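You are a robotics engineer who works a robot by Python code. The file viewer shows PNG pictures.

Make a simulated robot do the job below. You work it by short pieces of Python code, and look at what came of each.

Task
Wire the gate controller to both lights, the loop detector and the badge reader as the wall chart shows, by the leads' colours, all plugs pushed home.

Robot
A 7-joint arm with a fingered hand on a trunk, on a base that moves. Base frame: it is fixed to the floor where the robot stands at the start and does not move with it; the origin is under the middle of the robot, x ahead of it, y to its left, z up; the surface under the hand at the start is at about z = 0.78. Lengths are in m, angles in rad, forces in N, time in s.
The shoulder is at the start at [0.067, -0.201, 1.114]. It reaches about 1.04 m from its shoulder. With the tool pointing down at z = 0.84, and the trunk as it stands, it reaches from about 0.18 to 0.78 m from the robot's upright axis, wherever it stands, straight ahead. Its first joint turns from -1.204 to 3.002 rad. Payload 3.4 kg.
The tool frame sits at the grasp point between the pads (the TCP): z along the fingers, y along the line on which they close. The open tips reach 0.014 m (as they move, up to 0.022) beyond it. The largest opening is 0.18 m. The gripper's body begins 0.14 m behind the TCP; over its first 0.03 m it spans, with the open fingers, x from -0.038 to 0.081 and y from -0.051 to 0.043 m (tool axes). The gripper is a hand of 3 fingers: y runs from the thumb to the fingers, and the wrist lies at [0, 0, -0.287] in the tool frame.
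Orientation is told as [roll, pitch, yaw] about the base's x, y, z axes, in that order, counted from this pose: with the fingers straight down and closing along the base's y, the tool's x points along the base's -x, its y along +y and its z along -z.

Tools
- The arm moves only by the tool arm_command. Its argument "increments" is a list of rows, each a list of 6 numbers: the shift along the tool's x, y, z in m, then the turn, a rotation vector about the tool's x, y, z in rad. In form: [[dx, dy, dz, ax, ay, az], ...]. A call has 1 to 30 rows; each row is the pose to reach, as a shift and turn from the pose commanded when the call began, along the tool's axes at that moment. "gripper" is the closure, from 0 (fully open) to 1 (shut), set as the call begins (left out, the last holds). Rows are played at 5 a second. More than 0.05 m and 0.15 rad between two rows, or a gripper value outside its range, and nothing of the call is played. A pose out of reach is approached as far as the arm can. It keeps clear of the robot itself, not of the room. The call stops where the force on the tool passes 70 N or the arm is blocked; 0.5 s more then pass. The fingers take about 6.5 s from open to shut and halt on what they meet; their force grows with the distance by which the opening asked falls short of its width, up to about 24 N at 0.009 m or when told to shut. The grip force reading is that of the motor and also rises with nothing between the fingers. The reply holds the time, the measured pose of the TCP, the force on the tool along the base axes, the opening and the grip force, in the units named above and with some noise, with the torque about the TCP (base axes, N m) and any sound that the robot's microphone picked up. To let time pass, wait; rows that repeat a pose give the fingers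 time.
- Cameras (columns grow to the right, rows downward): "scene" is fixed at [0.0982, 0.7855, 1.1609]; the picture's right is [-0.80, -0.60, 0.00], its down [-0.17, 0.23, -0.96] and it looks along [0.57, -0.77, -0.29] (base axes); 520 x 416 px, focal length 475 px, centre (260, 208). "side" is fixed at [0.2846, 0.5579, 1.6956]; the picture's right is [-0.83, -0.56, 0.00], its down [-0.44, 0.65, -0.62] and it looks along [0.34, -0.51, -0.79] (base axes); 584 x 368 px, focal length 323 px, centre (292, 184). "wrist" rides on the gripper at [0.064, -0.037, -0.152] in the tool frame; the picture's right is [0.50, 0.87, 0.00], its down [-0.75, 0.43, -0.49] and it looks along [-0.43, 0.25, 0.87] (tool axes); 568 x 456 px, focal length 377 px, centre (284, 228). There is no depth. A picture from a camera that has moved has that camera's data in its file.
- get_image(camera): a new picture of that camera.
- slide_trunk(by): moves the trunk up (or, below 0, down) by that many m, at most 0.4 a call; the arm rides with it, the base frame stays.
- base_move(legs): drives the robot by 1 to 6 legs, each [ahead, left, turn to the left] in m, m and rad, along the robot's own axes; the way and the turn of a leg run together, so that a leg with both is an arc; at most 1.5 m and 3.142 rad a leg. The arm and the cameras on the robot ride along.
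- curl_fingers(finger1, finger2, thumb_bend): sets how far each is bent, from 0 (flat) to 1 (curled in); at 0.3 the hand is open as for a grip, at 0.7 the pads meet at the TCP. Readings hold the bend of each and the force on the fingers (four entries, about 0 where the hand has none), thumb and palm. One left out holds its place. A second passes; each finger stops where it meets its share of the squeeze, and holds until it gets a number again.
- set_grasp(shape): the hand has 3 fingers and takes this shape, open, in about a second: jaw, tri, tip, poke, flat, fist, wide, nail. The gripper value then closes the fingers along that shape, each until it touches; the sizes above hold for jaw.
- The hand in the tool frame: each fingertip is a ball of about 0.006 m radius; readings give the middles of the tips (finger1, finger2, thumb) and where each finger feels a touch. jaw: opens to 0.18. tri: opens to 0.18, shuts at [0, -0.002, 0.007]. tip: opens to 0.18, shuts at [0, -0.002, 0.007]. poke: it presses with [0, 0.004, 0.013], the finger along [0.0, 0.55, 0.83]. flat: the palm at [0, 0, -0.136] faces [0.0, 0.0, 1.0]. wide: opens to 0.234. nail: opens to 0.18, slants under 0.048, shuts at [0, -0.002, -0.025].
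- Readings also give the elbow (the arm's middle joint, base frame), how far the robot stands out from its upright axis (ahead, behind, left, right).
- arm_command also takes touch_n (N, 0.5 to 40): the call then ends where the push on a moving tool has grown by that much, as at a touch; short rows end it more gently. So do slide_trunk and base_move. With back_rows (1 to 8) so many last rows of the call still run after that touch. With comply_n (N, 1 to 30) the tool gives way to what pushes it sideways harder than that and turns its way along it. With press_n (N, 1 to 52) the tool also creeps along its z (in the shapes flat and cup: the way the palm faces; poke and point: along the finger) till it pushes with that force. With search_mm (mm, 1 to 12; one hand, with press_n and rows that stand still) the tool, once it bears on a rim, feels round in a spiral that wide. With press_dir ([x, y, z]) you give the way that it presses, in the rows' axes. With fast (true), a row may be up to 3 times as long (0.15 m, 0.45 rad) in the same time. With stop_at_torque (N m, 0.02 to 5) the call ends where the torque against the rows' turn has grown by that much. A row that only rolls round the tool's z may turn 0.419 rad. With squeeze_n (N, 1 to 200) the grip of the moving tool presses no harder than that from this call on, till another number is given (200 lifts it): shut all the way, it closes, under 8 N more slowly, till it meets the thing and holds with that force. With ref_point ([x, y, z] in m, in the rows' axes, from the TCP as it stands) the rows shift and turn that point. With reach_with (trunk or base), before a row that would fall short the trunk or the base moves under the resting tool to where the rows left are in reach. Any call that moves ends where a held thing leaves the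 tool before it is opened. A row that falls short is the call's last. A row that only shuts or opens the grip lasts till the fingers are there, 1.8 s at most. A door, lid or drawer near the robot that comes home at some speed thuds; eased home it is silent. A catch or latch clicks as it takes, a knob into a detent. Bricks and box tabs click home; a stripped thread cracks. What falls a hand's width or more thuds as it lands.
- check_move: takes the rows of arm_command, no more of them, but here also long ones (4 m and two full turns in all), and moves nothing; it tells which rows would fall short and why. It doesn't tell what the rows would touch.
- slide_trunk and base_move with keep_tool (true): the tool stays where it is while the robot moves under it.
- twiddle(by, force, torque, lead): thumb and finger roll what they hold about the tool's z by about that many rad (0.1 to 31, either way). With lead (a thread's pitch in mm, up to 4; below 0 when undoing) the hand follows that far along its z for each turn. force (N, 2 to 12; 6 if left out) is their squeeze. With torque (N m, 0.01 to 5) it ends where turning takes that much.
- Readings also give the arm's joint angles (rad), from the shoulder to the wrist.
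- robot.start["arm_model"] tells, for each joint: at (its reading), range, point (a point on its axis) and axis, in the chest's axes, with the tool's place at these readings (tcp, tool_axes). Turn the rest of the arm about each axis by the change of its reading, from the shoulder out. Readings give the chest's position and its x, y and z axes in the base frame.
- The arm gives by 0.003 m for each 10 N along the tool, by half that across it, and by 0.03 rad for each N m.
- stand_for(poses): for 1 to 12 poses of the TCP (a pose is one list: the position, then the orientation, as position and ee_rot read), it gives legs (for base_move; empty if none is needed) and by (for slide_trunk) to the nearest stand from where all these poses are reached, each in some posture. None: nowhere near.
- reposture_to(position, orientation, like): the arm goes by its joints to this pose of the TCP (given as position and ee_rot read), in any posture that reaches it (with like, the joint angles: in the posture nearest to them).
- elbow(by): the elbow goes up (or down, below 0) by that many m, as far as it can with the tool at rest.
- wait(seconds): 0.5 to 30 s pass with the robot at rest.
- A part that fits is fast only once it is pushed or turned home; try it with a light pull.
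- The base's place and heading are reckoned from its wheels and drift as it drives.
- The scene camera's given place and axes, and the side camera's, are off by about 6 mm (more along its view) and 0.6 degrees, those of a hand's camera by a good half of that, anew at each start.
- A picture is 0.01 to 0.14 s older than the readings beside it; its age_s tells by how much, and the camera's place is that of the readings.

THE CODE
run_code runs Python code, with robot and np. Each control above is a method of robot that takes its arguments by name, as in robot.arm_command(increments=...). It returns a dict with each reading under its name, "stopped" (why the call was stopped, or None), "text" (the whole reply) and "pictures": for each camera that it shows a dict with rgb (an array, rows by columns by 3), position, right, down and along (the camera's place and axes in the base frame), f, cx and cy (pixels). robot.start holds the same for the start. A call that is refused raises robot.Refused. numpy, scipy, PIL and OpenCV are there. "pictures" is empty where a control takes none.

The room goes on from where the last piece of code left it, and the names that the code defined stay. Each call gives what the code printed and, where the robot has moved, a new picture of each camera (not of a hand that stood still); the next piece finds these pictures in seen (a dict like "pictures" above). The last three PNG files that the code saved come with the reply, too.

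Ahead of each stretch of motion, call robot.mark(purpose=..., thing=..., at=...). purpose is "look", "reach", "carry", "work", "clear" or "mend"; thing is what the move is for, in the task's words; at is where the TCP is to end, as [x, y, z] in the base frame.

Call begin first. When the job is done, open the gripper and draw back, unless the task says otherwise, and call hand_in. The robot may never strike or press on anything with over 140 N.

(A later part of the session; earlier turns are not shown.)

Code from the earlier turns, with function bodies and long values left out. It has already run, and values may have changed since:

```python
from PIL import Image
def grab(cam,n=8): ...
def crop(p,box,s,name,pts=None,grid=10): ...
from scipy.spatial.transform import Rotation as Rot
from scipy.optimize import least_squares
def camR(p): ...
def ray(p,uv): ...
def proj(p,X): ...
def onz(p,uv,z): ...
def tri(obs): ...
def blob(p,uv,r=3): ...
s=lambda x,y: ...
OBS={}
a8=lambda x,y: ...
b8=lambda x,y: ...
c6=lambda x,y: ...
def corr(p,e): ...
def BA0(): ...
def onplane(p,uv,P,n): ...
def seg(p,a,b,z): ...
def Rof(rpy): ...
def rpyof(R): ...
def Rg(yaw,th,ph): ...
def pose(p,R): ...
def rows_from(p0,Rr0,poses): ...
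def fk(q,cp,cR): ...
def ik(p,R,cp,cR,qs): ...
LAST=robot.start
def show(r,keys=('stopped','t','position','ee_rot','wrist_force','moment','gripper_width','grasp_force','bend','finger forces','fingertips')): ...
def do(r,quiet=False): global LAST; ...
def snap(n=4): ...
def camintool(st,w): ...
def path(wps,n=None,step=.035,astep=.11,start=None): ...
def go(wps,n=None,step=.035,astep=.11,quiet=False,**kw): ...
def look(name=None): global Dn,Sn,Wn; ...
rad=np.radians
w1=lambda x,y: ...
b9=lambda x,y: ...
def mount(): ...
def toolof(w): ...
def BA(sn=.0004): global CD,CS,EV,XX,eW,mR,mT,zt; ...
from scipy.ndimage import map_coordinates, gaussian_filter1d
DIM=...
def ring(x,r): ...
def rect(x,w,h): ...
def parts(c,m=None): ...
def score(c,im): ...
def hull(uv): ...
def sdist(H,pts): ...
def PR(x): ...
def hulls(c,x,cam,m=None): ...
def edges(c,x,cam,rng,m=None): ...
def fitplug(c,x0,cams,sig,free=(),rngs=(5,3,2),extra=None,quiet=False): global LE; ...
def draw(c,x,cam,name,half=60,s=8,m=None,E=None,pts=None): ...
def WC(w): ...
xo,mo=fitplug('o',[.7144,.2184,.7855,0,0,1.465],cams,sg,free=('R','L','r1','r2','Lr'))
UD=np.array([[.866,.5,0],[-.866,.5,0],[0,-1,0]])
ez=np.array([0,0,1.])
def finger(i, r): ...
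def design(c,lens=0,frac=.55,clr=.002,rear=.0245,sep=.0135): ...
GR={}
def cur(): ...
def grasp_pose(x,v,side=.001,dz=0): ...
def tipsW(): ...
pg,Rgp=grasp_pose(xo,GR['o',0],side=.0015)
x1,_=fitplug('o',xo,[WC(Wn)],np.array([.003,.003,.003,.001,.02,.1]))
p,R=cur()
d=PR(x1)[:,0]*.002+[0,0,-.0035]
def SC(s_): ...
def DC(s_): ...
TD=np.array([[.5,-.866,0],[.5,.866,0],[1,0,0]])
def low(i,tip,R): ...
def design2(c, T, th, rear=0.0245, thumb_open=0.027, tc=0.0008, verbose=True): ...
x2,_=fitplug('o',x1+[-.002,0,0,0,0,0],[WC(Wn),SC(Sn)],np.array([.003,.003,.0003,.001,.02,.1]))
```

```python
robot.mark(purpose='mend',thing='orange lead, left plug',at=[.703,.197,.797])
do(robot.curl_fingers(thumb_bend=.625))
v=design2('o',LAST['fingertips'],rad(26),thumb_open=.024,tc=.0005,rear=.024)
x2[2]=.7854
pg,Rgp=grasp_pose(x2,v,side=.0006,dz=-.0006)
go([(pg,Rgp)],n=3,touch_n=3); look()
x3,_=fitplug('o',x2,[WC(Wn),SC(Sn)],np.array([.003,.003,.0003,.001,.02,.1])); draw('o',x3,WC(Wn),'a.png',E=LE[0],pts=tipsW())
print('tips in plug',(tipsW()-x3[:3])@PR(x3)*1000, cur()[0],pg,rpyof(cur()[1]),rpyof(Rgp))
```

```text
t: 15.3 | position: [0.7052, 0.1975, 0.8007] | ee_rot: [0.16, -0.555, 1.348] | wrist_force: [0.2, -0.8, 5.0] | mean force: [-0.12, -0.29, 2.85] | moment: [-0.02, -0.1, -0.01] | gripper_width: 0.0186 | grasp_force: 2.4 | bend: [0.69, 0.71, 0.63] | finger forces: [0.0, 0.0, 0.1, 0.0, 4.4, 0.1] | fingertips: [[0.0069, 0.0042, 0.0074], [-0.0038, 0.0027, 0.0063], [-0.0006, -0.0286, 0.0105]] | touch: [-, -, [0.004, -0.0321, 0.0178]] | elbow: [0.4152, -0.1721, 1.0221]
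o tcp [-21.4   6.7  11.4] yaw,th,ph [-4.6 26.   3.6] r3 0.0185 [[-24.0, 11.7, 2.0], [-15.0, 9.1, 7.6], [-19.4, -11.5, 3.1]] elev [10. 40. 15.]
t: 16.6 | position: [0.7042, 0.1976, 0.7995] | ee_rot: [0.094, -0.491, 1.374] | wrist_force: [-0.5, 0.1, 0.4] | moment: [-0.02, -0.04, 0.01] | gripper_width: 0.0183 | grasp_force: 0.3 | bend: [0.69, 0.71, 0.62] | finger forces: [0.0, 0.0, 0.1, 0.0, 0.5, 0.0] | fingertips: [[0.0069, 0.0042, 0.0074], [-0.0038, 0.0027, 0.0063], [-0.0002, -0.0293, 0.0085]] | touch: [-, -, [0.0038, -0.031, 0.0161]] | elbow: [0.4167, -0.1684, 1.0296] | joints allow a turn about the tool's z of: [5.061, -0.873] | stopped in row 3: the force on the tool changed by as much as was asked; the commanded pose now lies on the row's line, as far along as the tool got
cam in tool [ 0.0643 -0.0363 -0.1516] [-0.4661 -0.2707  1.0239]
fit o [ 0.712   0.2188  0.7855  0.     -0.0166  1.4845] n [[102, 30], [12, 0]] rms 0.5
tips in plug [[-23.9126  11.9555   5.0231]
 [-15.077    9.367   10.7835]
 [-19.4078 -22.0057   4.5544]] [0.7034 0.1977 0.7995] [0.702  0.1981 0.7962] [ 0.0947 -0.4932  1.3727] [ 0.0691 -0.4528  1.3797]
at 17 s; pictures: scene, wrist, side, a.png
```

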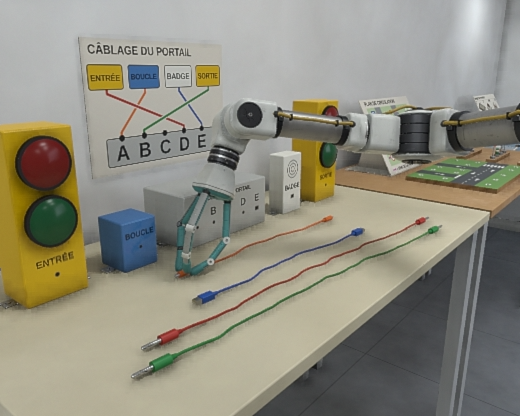

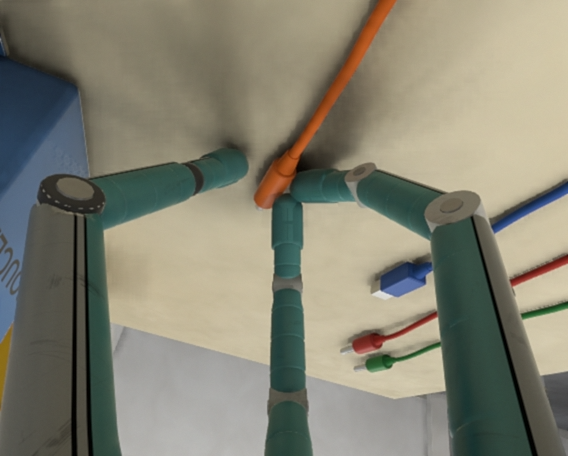

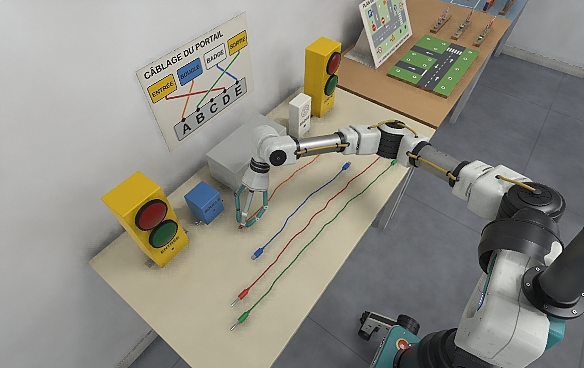

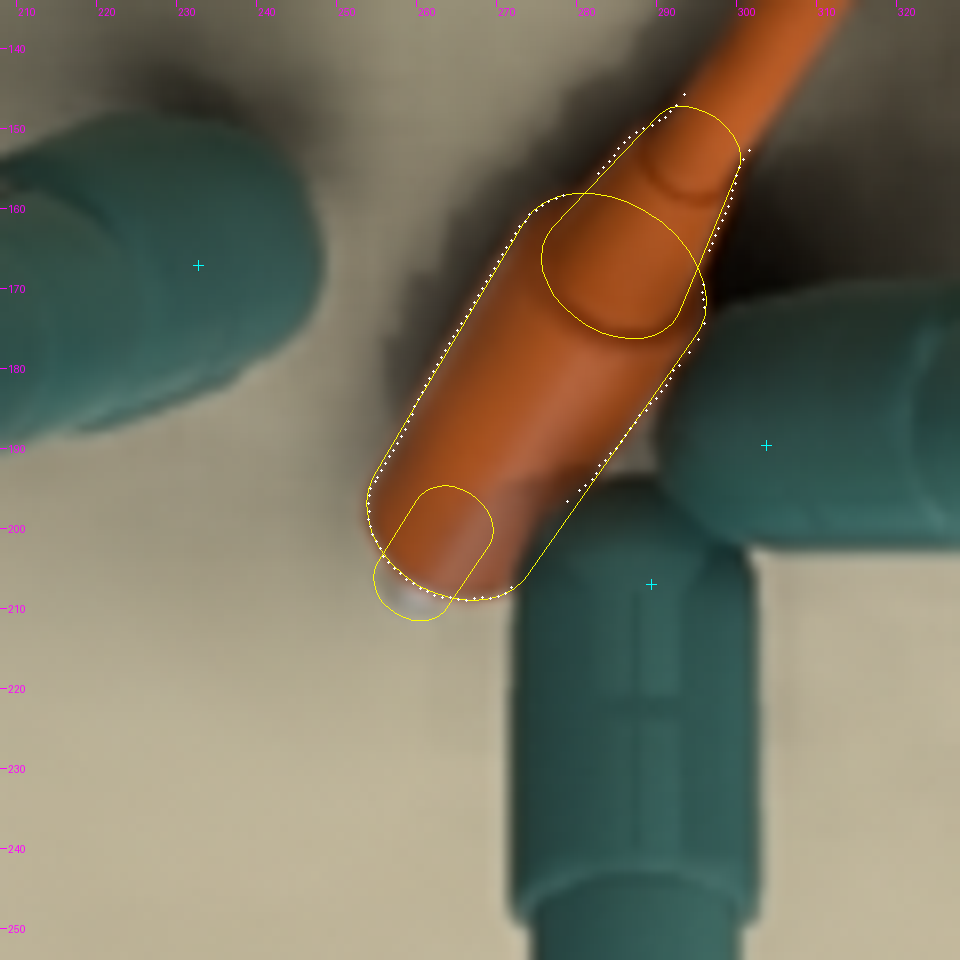

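```python
v=design2('o',LAST['fingertips'],rad(26),thumb_open=.028,tc=.0015,rear=.024)
pg,Rgp=grasp_pose(x3,v,side=.0006,dz=-.0004)
go([(pg+[0,0,.002],Rgp),(pg,Rgp)],n=4,touch_n=3,step=.001); look()
x3,_=fitplug('o',x3,[WC(Wn),SC(Sn)],np.array([.003,.003,.0003,.001,.02,.1])); draw('o',x3,WC(Wn),'a.png',E=LE[0],pts=tipsW())
print('tips in plug',(tipsW()-x3[:3])@PR(x3)*1000, cur()[0],pg,rpyof(cur()[1]),rpyof(Rgp))
draw('o',x3,SC(Sn),'b.png',half=30,s=15,pts=tipsW())
```

```text
o tcp [-21.5   7.   11.6] yaw,th,ph [-6.1 26.   1.4] r3 0.0182 [[-24.0, 11.7, 2.0], [-15.1, 9.1, 7.6], [-19.9, -11.2, 3.9]] elev [10. 40. 19.]
t: 17.9 | position: [0.7036, 0.1971, 0.7963] | ee_rot: [0.031, -0.44, 1.367] | wrist_force: [-0.2, 0.3, 2.6] | moment: [-0.02, -0.01, 0.01] | gripper_width: 0.0139 | grasp_force: 2.2 | bend: [0.7, 0.71, 0.62] | finger forces: [4.0, 0.0, 0.0, 0.0, 0.0, 0.0] | fingertips: [[0.0052, 0.003, 0.0066], [-0.0044, 0.0014, 0.0057], [-0.0005, -0.025, 0.0078]] | touch: [[0.0039, 0.0014, 0.0114], -, -] | elbow: [0.4141, -0.169, 1.032] | joints allow a turn about the tool's z of: [4.887, -1.047]
cam in tool [ 0.063  -0.0373 -0.1515] [-0.4695 -0.2676  1.0231]
fit o [ 0.7147  0.2192  0.7856 -0.     -0.0172  1.4579] n [[107, 32], [12, 0]] rms 0.53
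tips in plug [[-23.6931  12.3879   3.3808]
 [-15.4724  10.0158   8.1056]
 [-20.1415 -15.9873   3.7908]] [0.7032 0.1982 0.7967] [0.7026 0.198  0.7966] [ 0.0348 -0.4416  1.3679] [ 0.0263 -0.4536  1.3668]
at 18 s; pictures: scene, wrist, side, a.png, b.png
```

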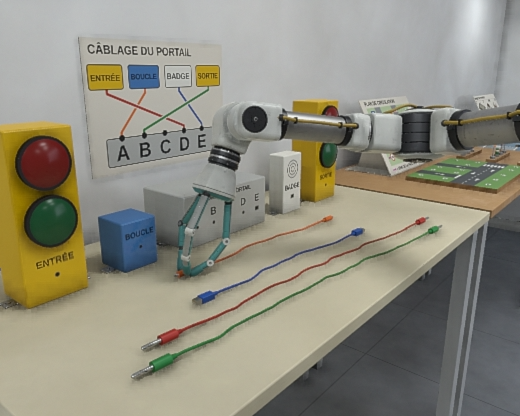

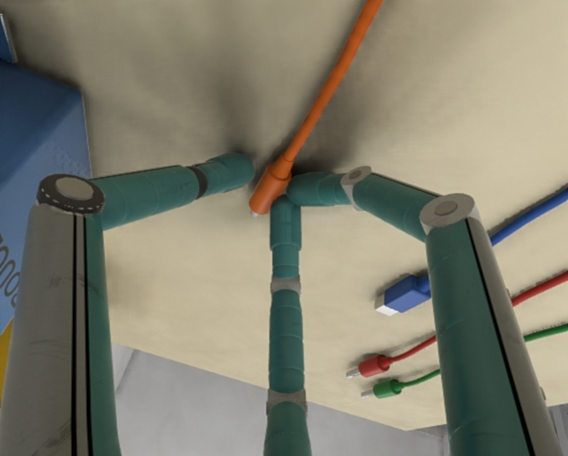

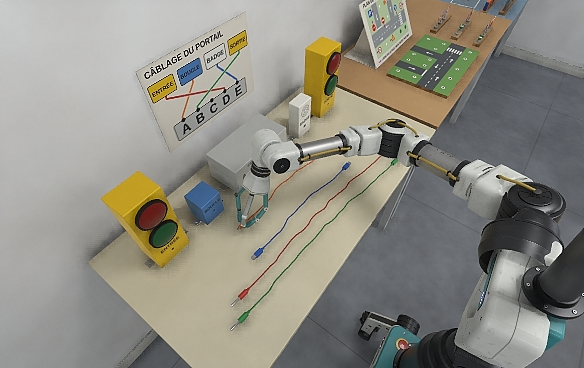

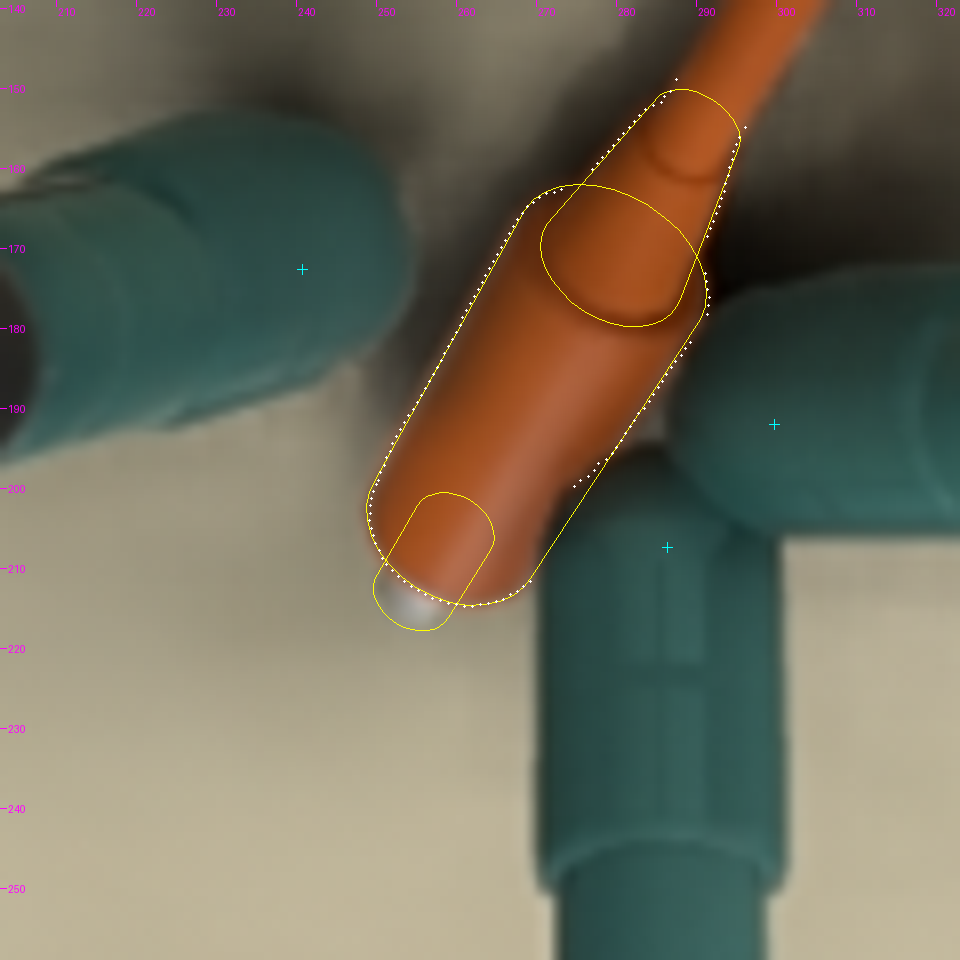

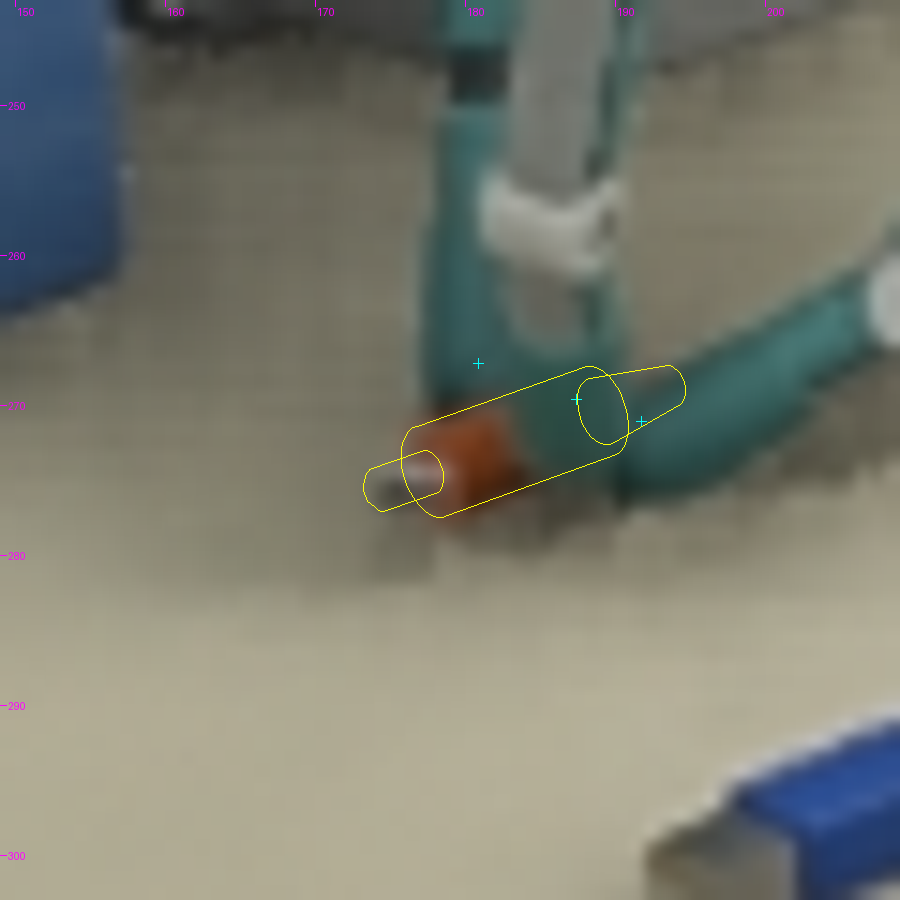

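```python
robot.mark(purpose='reach',thing='orange lead, left plug',at=[.703,.198,.797])
do(robot.curl_fingers(thumb_bend=.72)); look()
x4,_=fitplug('o',x3,[WC(Wn),SC(Sn)],np.array([.003,.003,.001,.001,.05,.1])); draw('o',x4,WC(Wn),'a.png',E=LE[0],pts=tipsW())
print('tips in plug',(tipsW()-x4[:3])@PR(x4)*1000)
draw('o',x4,SC(Sn),'b.png',half=30,s=15,pts=tipsW())
```

```text
t: 19.5 | position: [0.7038, 0.1986, 0.7957] | ee_rot: [0.029, -0.44, 1.368] | wrist_force: [0.1, -0.9, 3.9] | mean force: [0.57, -0.55, 3.23] | moment: [0.0, -0.05, 0.01] | gripper_width: 0.007 | grasp_force: 4.6 | bend: [0.7, 0.7, 0.67] | finger forces: [3.6, 0.0, 0.0, 0.0, 5.0, 0.0] | fingertips: [[0.0061, 0.0046, 0.0087], [-0.0041, 0.0022, 0.0054], [-0.0006, -0.0169, 0.0092]] | touch: [[0.0056, 0.0006, 0.0089], -, [0.002, -0.0151, 0.0127]] | elbow: [0.4122, -0.171, 1.0298]
cam in tool [ 0.0642 -0.0373 -0.1522] [-0.4675 -0.2693  1.0222]
fit o [ 0.7129  0.2192  0.7848 -0.     -0.0065  1.4427] n [[63, 31], [12, 0]] rms 0.62
tips in plug [[-23.3518  11.5168   1.1972]
 [-15.6709   8.4503   8.4284]
 [-18.3881 -10.381    2.997 ]]
at 20 s; pictures: scene, wrist, side, a.png, b.png
```

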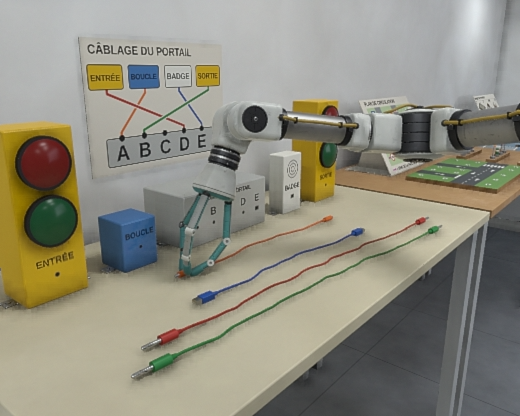

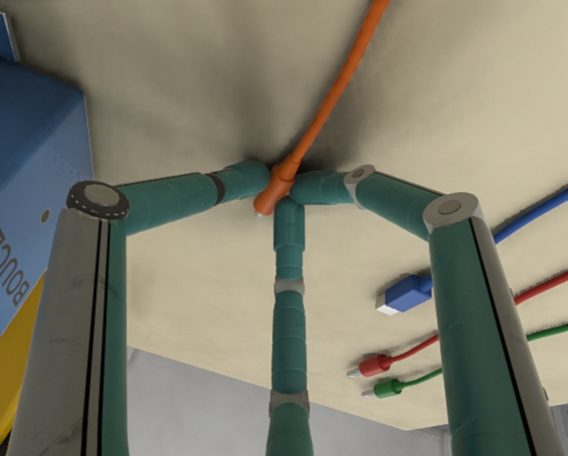

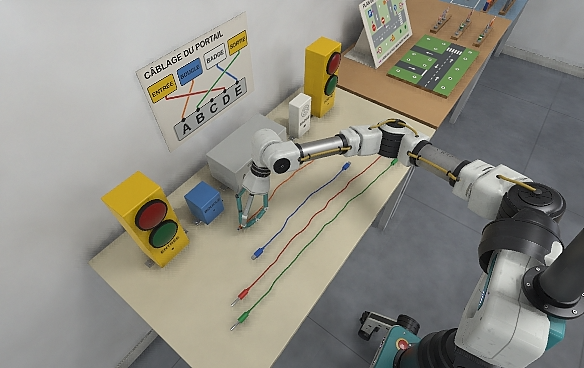

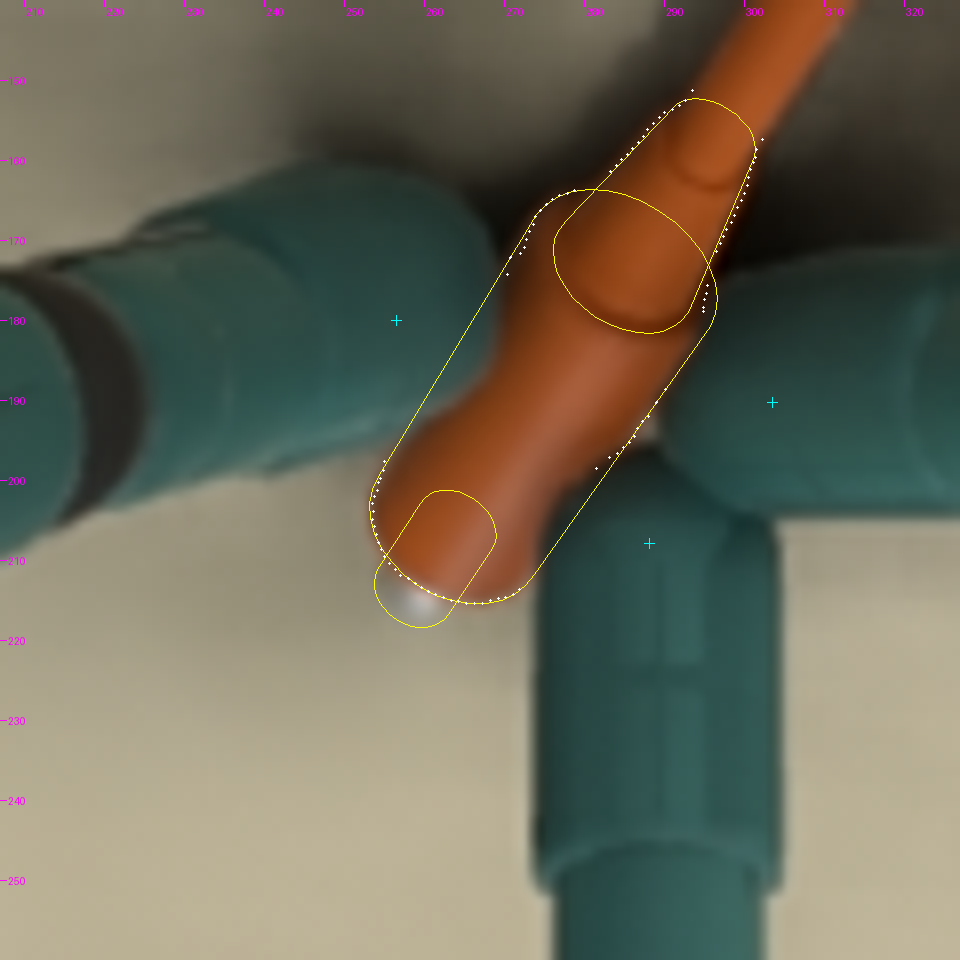

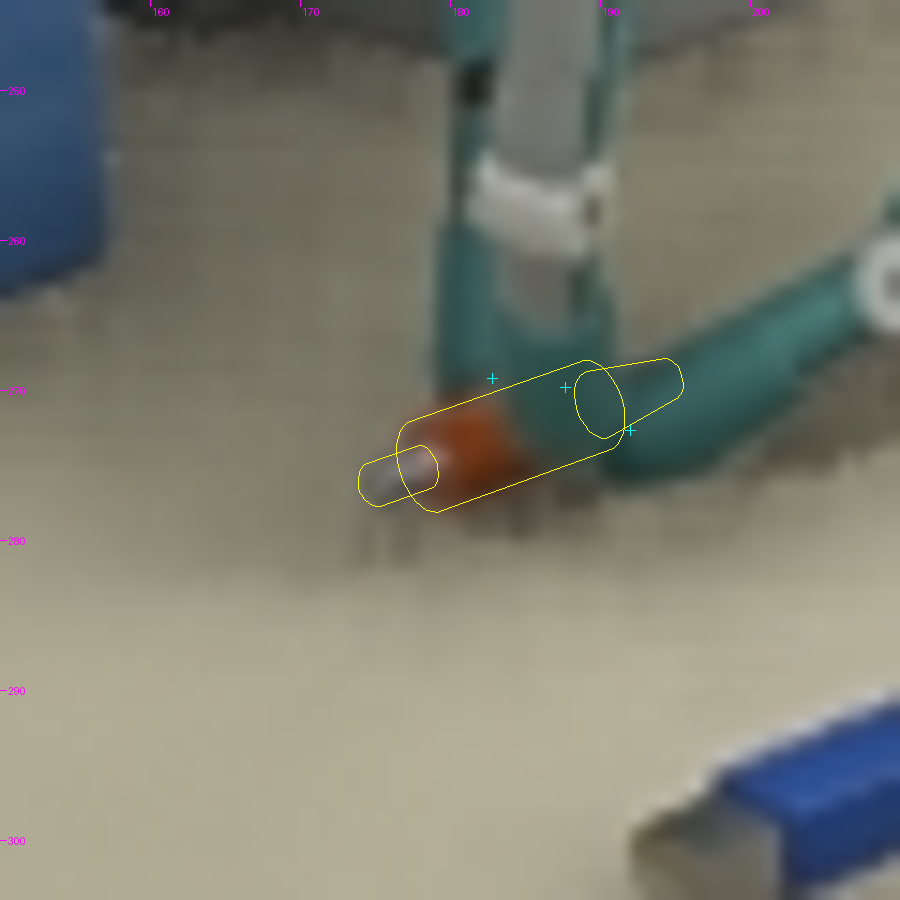

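```python
do(robot.curl_fingers(finger1=.715,finger2=.73,thumb_bend=.76)); look()
def check(c,x,sig=(.003,.003,.003,.001,.15,.15),side=False):
    cams=[WC(Wn),SC(Sn)]+([DC(Dn)] if side else [])
    x,_=fitplug(c,x,cams,np.array(sig)); a=draw(c,x,WC(Wn),None,E=LE[0],pts=tipsW(),half=55,s=7); b=draw(c,x,SC(Sn),None,half=27,s=14,pts=tipsW())
    im=Image.new('RGB',(a.width+b.width,a.height)); im.paste(a,(0,0)); im.paste(b,(a.width,0)); im.save('a.png')
    print('tips in plug',((tipsW()-x[:3])@PR(x)*1000).round(1).tolist()); return x
x4=check('o',x4)
```

```text
t: 20.4 | position: [0.7037, 0.1988, 0.7956] | ee_rot: [0.029, -0.44, 1.368] | wrist_force: [-1.0, -1.0, 3.7] | mean force: [0.62, -0.53, 3.59] | moment: [0.02, -0.07, -0.01] | gripper_width: 0.0052 | grasp_force: 11.3 | bend: [0.7, 0.71, 0.67] | finger forces: [5.9, 7.0, 0.1, 0.1, 9.4, 0.0] | fingertips: [[0.0062, 0.003, 0.0069], [-0.0041, 0.0022, 0.0054], [0.0004, -0.0157, 0.0095]] | touch: [[0.0037, -0.0003, 0.0079], [-0.0029, 0.0009, 0.0111], [0.0018, -0.0138, 0.0095]] | elbow: [0.4157, -0.1736, 1.0318]
cam in tool [ 0.0642 -0.0373 -0.1522] [-0.4681 -0.2695  1.0222]
fit o [ 0.7128  0.2193  0.7848 -0.     -0.0256  1.4339] n [[53, 33], [13, 0]] rms 0.59
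tips in plug [[-24.2, 9.8, 3.2], [-15.4, 8.4, 8.7], [-18.8, -9.2, 2.7]]
at 20 s; pictures: scene, wrist, side, a.png
```

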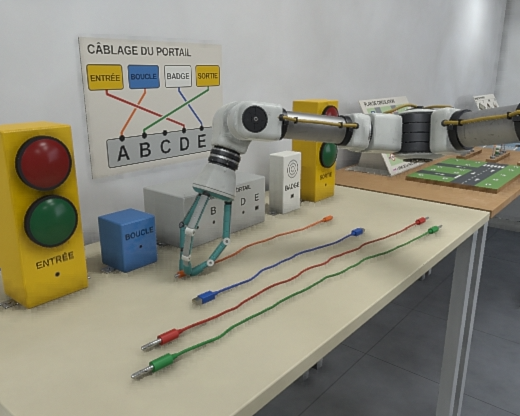

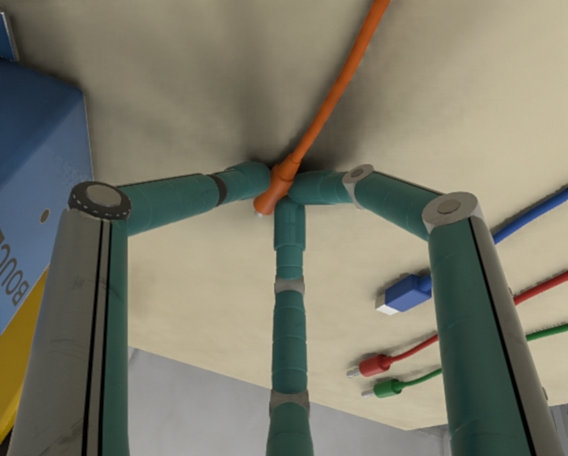

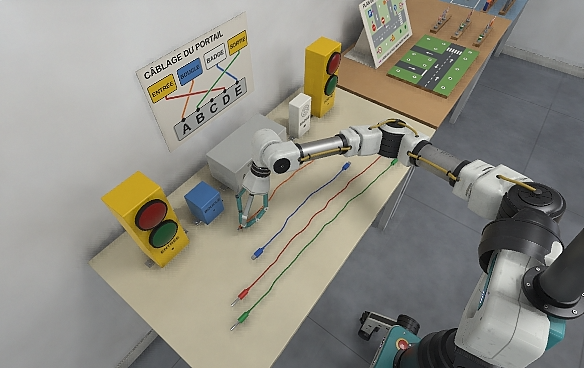

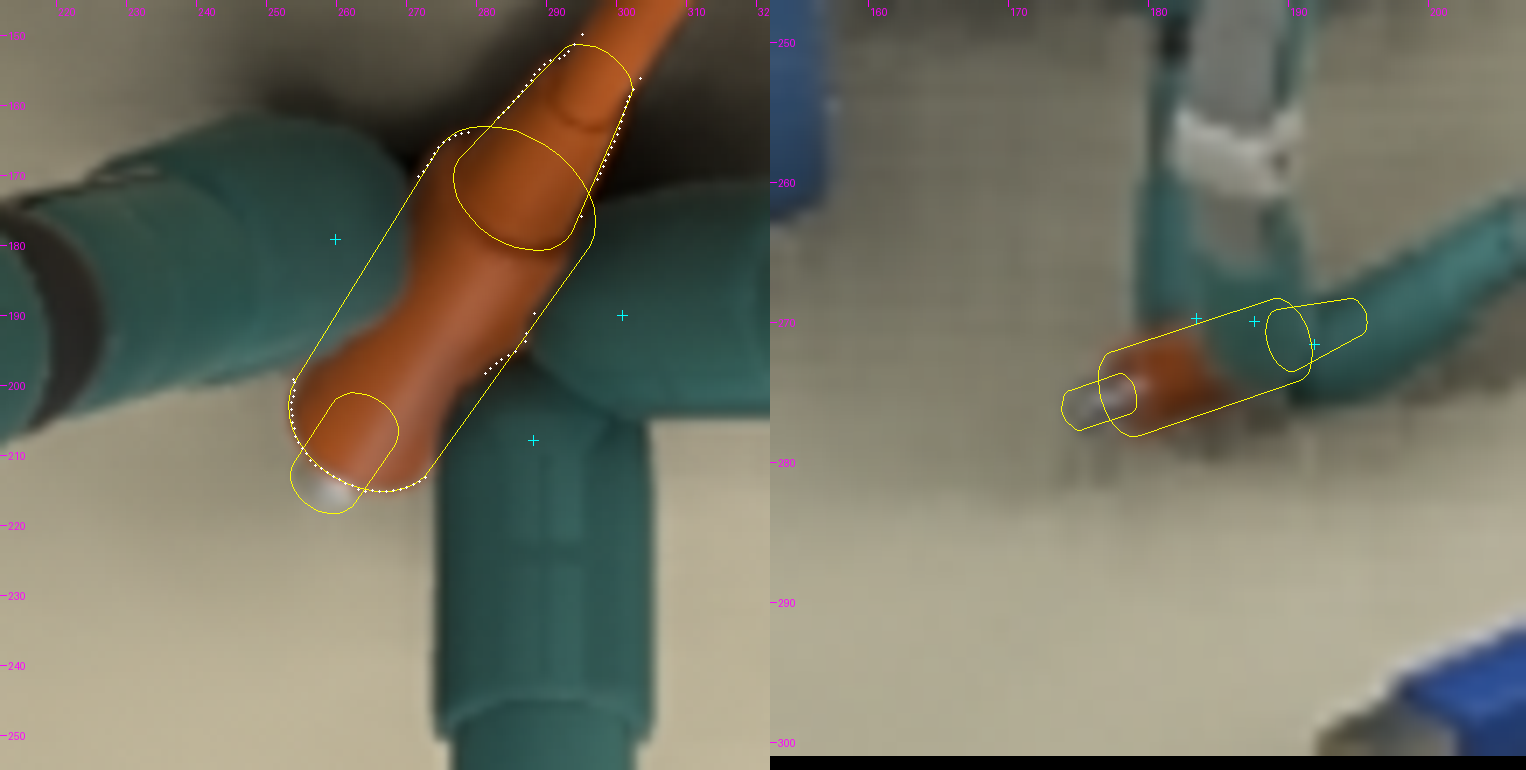

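```python
def intool(x):
    p,R=cur(); return R.T@(x[:3]-p),R.T@PR(x)
def fromtool(h):
    p,R=cur(); return np.r_[p+R@h[0],Rot.from_matrix(R@h[1]).as_euler('xyz')]
H=intool(x4); print(H[0],H[1][:,0])
robot.mark(purpose='carry',thing='orange lead, left plug',at=[.765,.236,.835])
p,R=cur(); go([(p+[0,0,.025],R)],n=4); look()
x5=check('o',fromtool(H)); H2=intool(x5); print(H2[0],H2[1][:,0])
```

```text
[-0.0152 -0.0056  0.0196] [-0.9124  0.0523  0.4059]
t: 21.6 | position: [0.7051, 0.1982, 0.8202] | ee_rot: [0.03, -0.441, 1.367] | wrist_force: [-0.7, -0.1, 0.1] | moment: [0.03, -0.03, -0.01] | gripper_width: 0.0052 | grasp_force: 10.0 | bend: [0.7, 0.71, 0.67] | finger forces: [6.2, 6.8, 0.0, 0.1, 7.8, 0.0] | fingertips: [[0.0062, 0.003, 0.0069], [-0.0029, 0.0025, 0.0065], [0.0004, -0.0157, 0.0095]] | touch: [[0.0048, 0.0003, 0.0076], [-0.0019, -0.0002, 0.0102], [0.0009, -0.0129, 0.0103]] | elbow: [0.4146, -0.1704, 1.0419] | joints allow a turn about the tool's z of: [4.887, -1.047]
cam in tool [ 0.0639 -0.0377 -0.1501] [-0.469  -0.2665  1.0227]
fit o [0.7142 0.2204 0.8056 0.0027 0.0342 1.4443] n [[50, 31], [14, 0]] rms 0.58
tips in plug [[-25.1, 9.9, 3.5], [-17.2, 8.8, 8.0], [-19.9, -9.1, 3.3]]
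[-0.0151 -0.0055  0.0216] [-0.8864  0.0603  0.459 ]
at 22 s; pictures: scene, wrist, side, a.png
```

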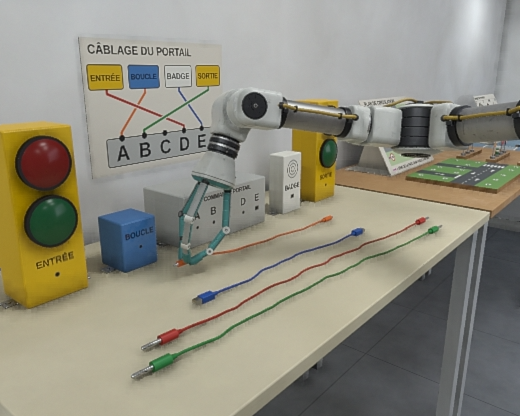

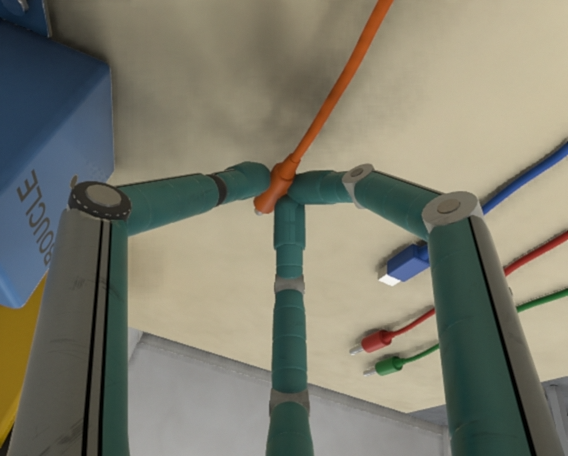

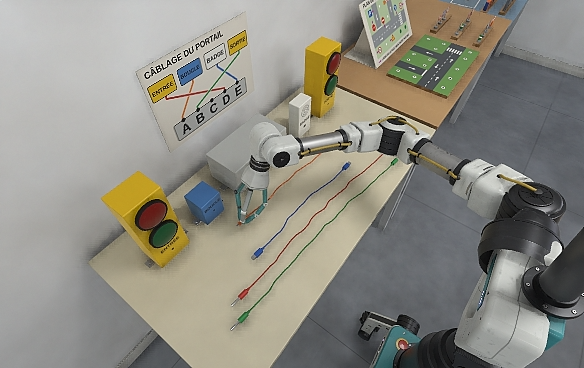

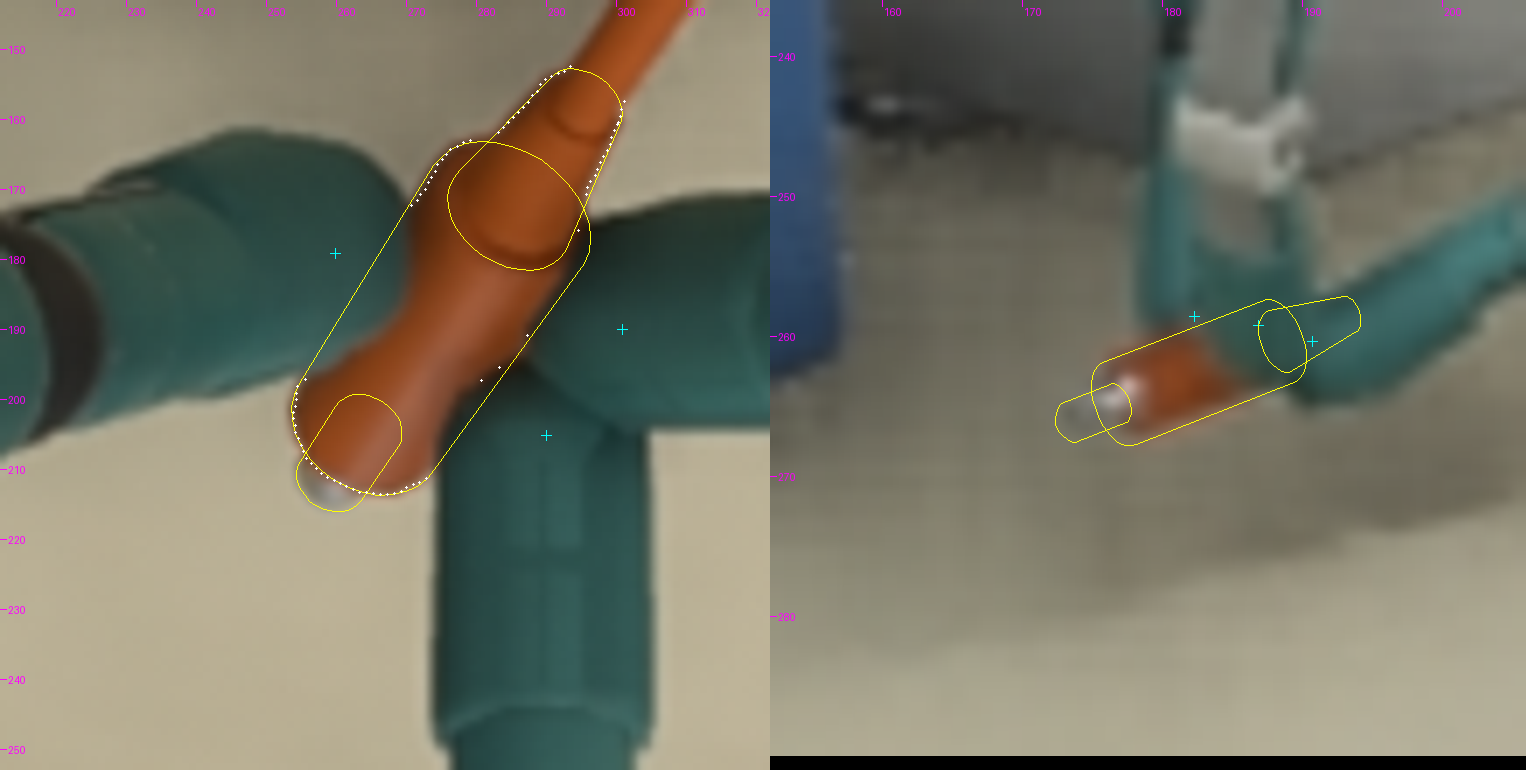

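```python
FY=-.054; NX=np.array([np.cos(FY),np.sin(FY),0]); RS=Rot.from_euler('z',FY).as_matrix()
def tool_for(h,P,Rp_=None):
    Rp_=RS if Rp_ is None else Rp_; R=Rp_@h[1].T; return P-R@h[0],R
def rel(c,x,S):
    tip=x[:3]+PR(x)[:,0]*DIM[c]['pl']; print('tip rel socket mm',((tip-S)@RS*1000).round(2),'front',((x[:3]-S)@RS*1000).round(2),'roll,pitch,yaw err deg',np.degrees([x[3],x[4],x[5]-FY]).round(1))
H=H2
pt,Rt=tool_for(H,XX['BOU']-NX*.025); print(pt)
robot.mark(purpose='carry',thing='orange plug to BOUCLE',at=list(map(float,pt)))
go([(pt,Rt)],astep=.1); look('W4')
x6=check('o',fromtool(H),side=True); H2=intool(x6); print(H2[0],H2[1][:,0]); rel('o',x6,XX['BOU'])
draw('o',x6,WC(Wn),'b.png',pts=[XX['BOU']],half=70,s=7)
```

```text
[0.757  0.2373 0.8358]
t: 25.4 | position: [0.7566, 0.2358, 0.8375] | ee_rot: [0.035, -0.483, -0.129] | wrist_force: [-1.0, 0.0, -0.3] | moment: [0.0, 0.04, -0.01] | gripper_width: 0.0049 | grasp_force: 6.8 | bend: [0.7, 0.71, 0.67] | finger forces: [6.0, 0.0, 0.0, 0.0, 7.9, 0.1] | fingertips: [[0.0062, 0.003, 0.0069], [-0.0029, 0.0025, 0.0065], [0.0004, -0.0157, 0.0095]] | touch: [[0.0037, 0.0001, 0.0079], -, [0.0007, -0.0135, 0.0102]] | elbow: [0.4391, -0.0638, 1.0317] | joints allow a turn about the tool's z of: [3.84, -2.967]
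cam in tool [ 0.0647 -0.0363 -0.1514] [-0.4625 -0.2696  1.0238]
fit o [ 0.7775  0.2286  0.8261 -0.0008 -0.0349 -0.0361] n [[13, 32], [0, 5], [0, 2]] rms 0.47
tips in plug [[-23.6, 10.4, 2.4], [-15.6, 9.2, 6.7], [-18.7, -8.7, 2.1]]
[-0.0148 -0.0056  0.0194] [-0.8975  0.0792  0.4338]
tip rel socket mm [-18.01  -0.96   2.99] front [-27.    -1.12   2.68] roll,pitch,yaw err deg [-0. -2.  1.]
at 25 s; pictures: scene, wrist, side, a.png, b.png
```

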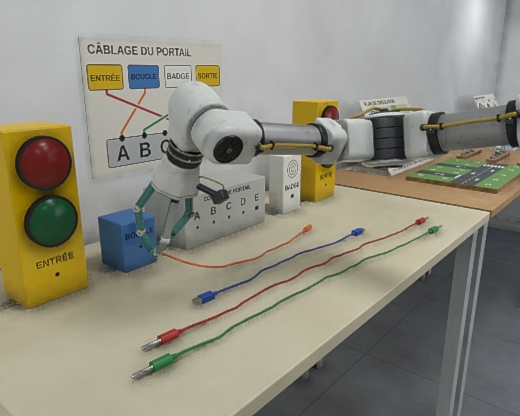

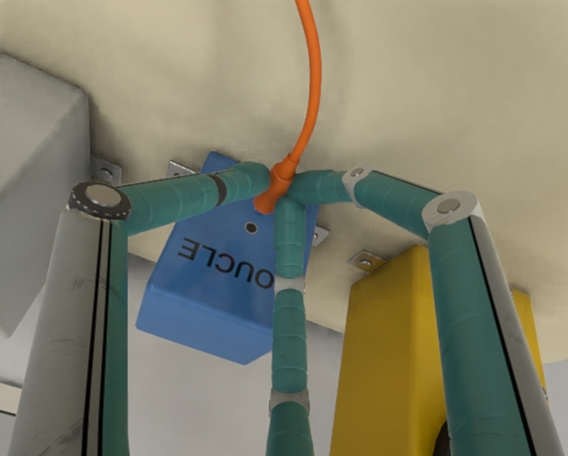

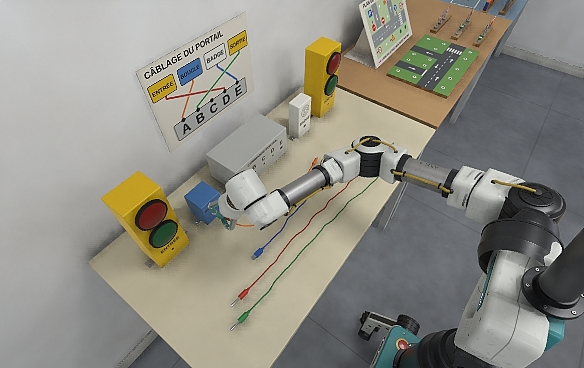

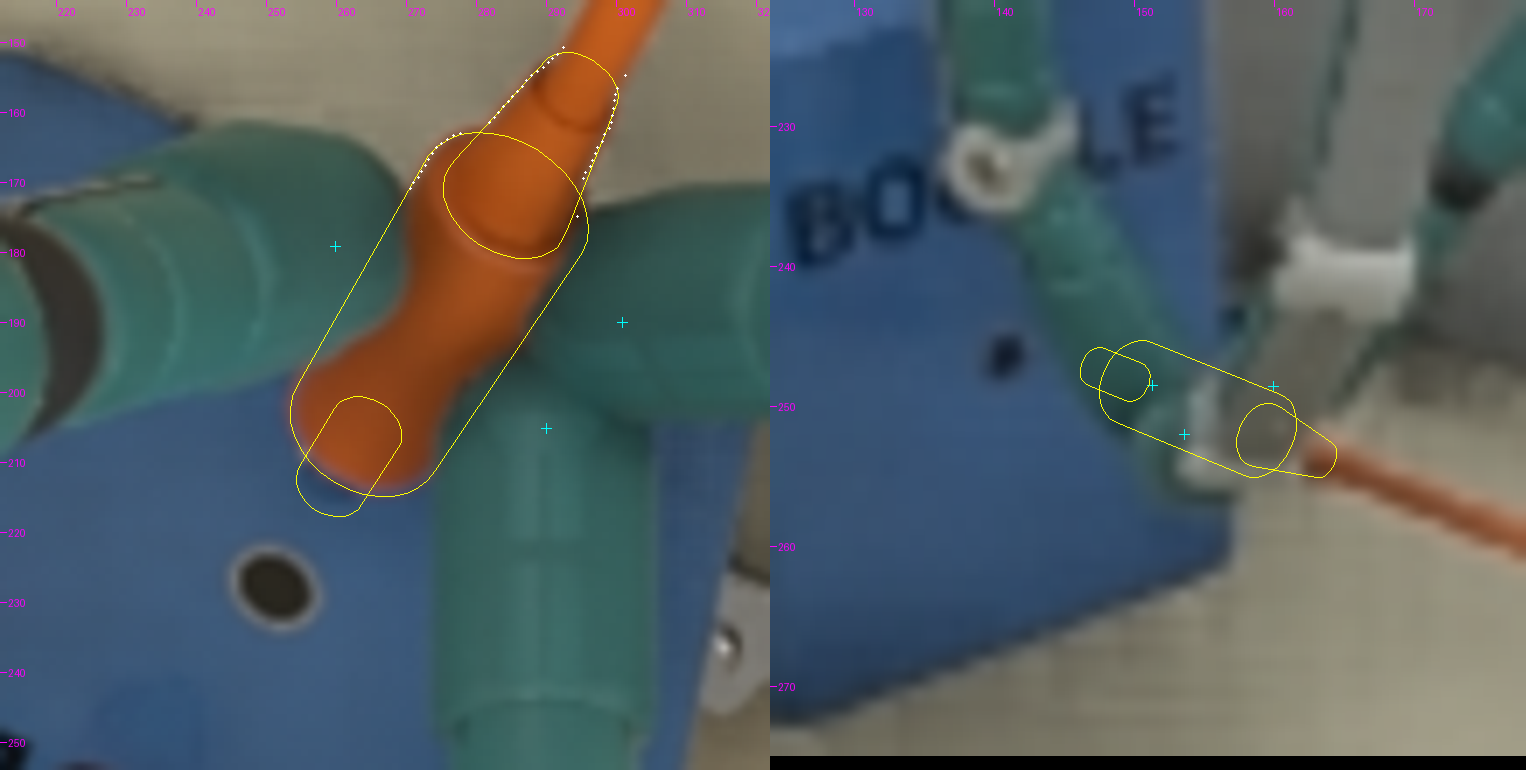

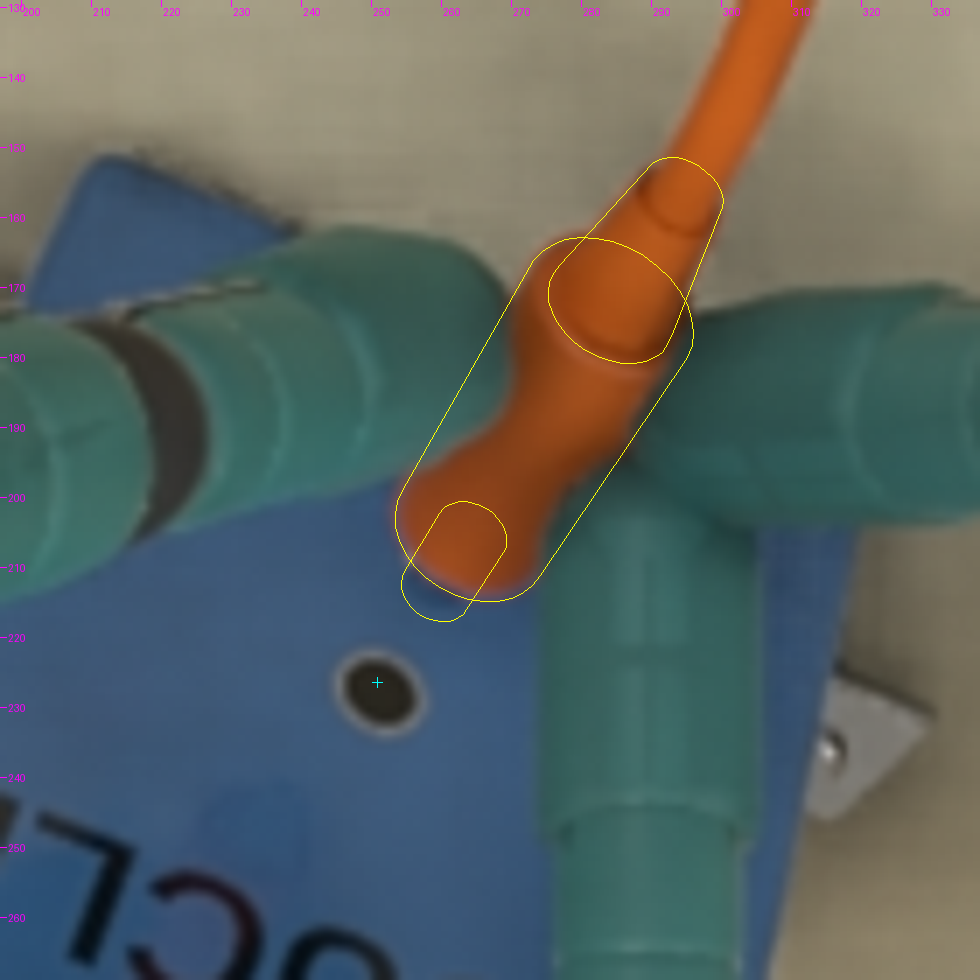

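```python
def edges(c,x,cam,rng,m=None):
    im=cam['f32']; sc=score(c,im); Hs=hulls(c,x,cam,m); out=[]
    for j in (0,1):
        H=Hs[j]; Hc=np.r_[H,H[:1]]; s_=np.r_[0,np.cumsum(np.linalg.norm(np.diff(Hc,axis=0),axis=1))]; pts=[]
        for t in np.arange(0,s_[-1],1.0):
            i=min(np.searchsorted(s_,t,'right')-1,len(H)-1); e=(Hc[i+1]-Hc[i])/(s_[i+1]-s_[i]); q=Hc[i]+e*(t-s_[i]); n=np.array([e[1],-e[0]])
            if sdist(Hs[1-j],q[None])[0]<1.5: continue
            ts=np.arange(-rng-3,rng+3.01,.25); xy=q+ts[:,None]*n-.5
            if xy.min()<0 or xy[:,0].max()>im.shape[1]-1 or xy[:,1].max()>im.shape[0]-1: continue
            v=map_coordinates(sc,xy.T[::-1],order=1); g=-gaussian_filter1d(v,3,order=1); k=12+np.argmax(g[12:-12])
            if k in(12,len(ts)-13) or v[k-8]-v[k+8]<14 or v[k-8]<12 or v[k+8]>.55*v[k-8]: continue
            o=im[int(xy[k+12,1]+.5),int(xy[k+12,0]+.5)]
            if o[1]>o[0]*1.08+1 and o[2]<o[1]*1.2 and (c!='g' or o[2]>o[0]*1.08): continue
            if o.sum()<75: continue
            pts.append(q+ts[k]*n)
        out.append(np.array(pts).reshape(-1,2))
    return out
def held(c,H,S=None,sp=.0005,scene=True,sa=.1):
    x0=fromtool(H); g0=x0[:3]-PR(x0)[:,0]*.02
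    x,_=fitplug(c,x0,[WC(Wn)]+([SC(Sn)] if scene else []),np.array([.01,.01,.01,sa if c=='b' else .001,sa,sa]),extra=lambda y:np.tile((y[:3]-PR(y)[:,0]*.02-g0)/sp/2,4),rngs=(4,2.5,2))
    a=draw(c,x,WC(Wn),None,E=LE[0],pts=None if S is None else [S],half=55,s=7); b=draw(c,x,SC(Sn),None,half=27,s=14,pts=None if S is None else [S])
    im=Image.new('RGB',(a.width+b.width,a.height)); im.paste(a,(0,0)); im.paste(b,(a.width,0)); im.save('a.png')
    h=intool(x); print('in tool',h[0],h[1][:,0])
    if S is not None: rel(c,x,S)
    return x
def sock(k,uv=None,r=9):
    w=WC(Wn); u0=proj(w,XX[k]); uv=blob(w,u0,r) if uv is None else np.array(uv); S=onplane(w,uv,XX[k],NX); print(k,'pred',u0,'seen',uv,S,'d',((S-XX[k])@RS*1000).round(2)); return S,uv
Hg=(np.array([-.0150,-.0056,.0191]),H[1])
uv=np.array((200+379.5/7,130+693/7)); OBS['BOU']['W4']=uv
SB,_=sock('BOU',uv)
x6=held('o',Hg,SB)
```

```text
BOU pred [250.9432 226.4665] seen [254.2143 229.    ] [0.8047 0.2305 0.8242] d [0.   2.26 0.73]
fit o [ 0.7772  0.2284  0.8259 -0.0008 -0.0073 -0.0387] n [[42, 29], [0, 4]] rms 0.35
in tool [-0.0144 -0.0058  0.0195] [-0.8854  0.0759  0.4585]
tip rel socket mm [-18.31  -3.45   1.79] front [-27.31  -3.59   1.72] roll,pitch,yaw err deg [-0.  -0.4  0.9]
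at 25 s; pictures: a.png
```

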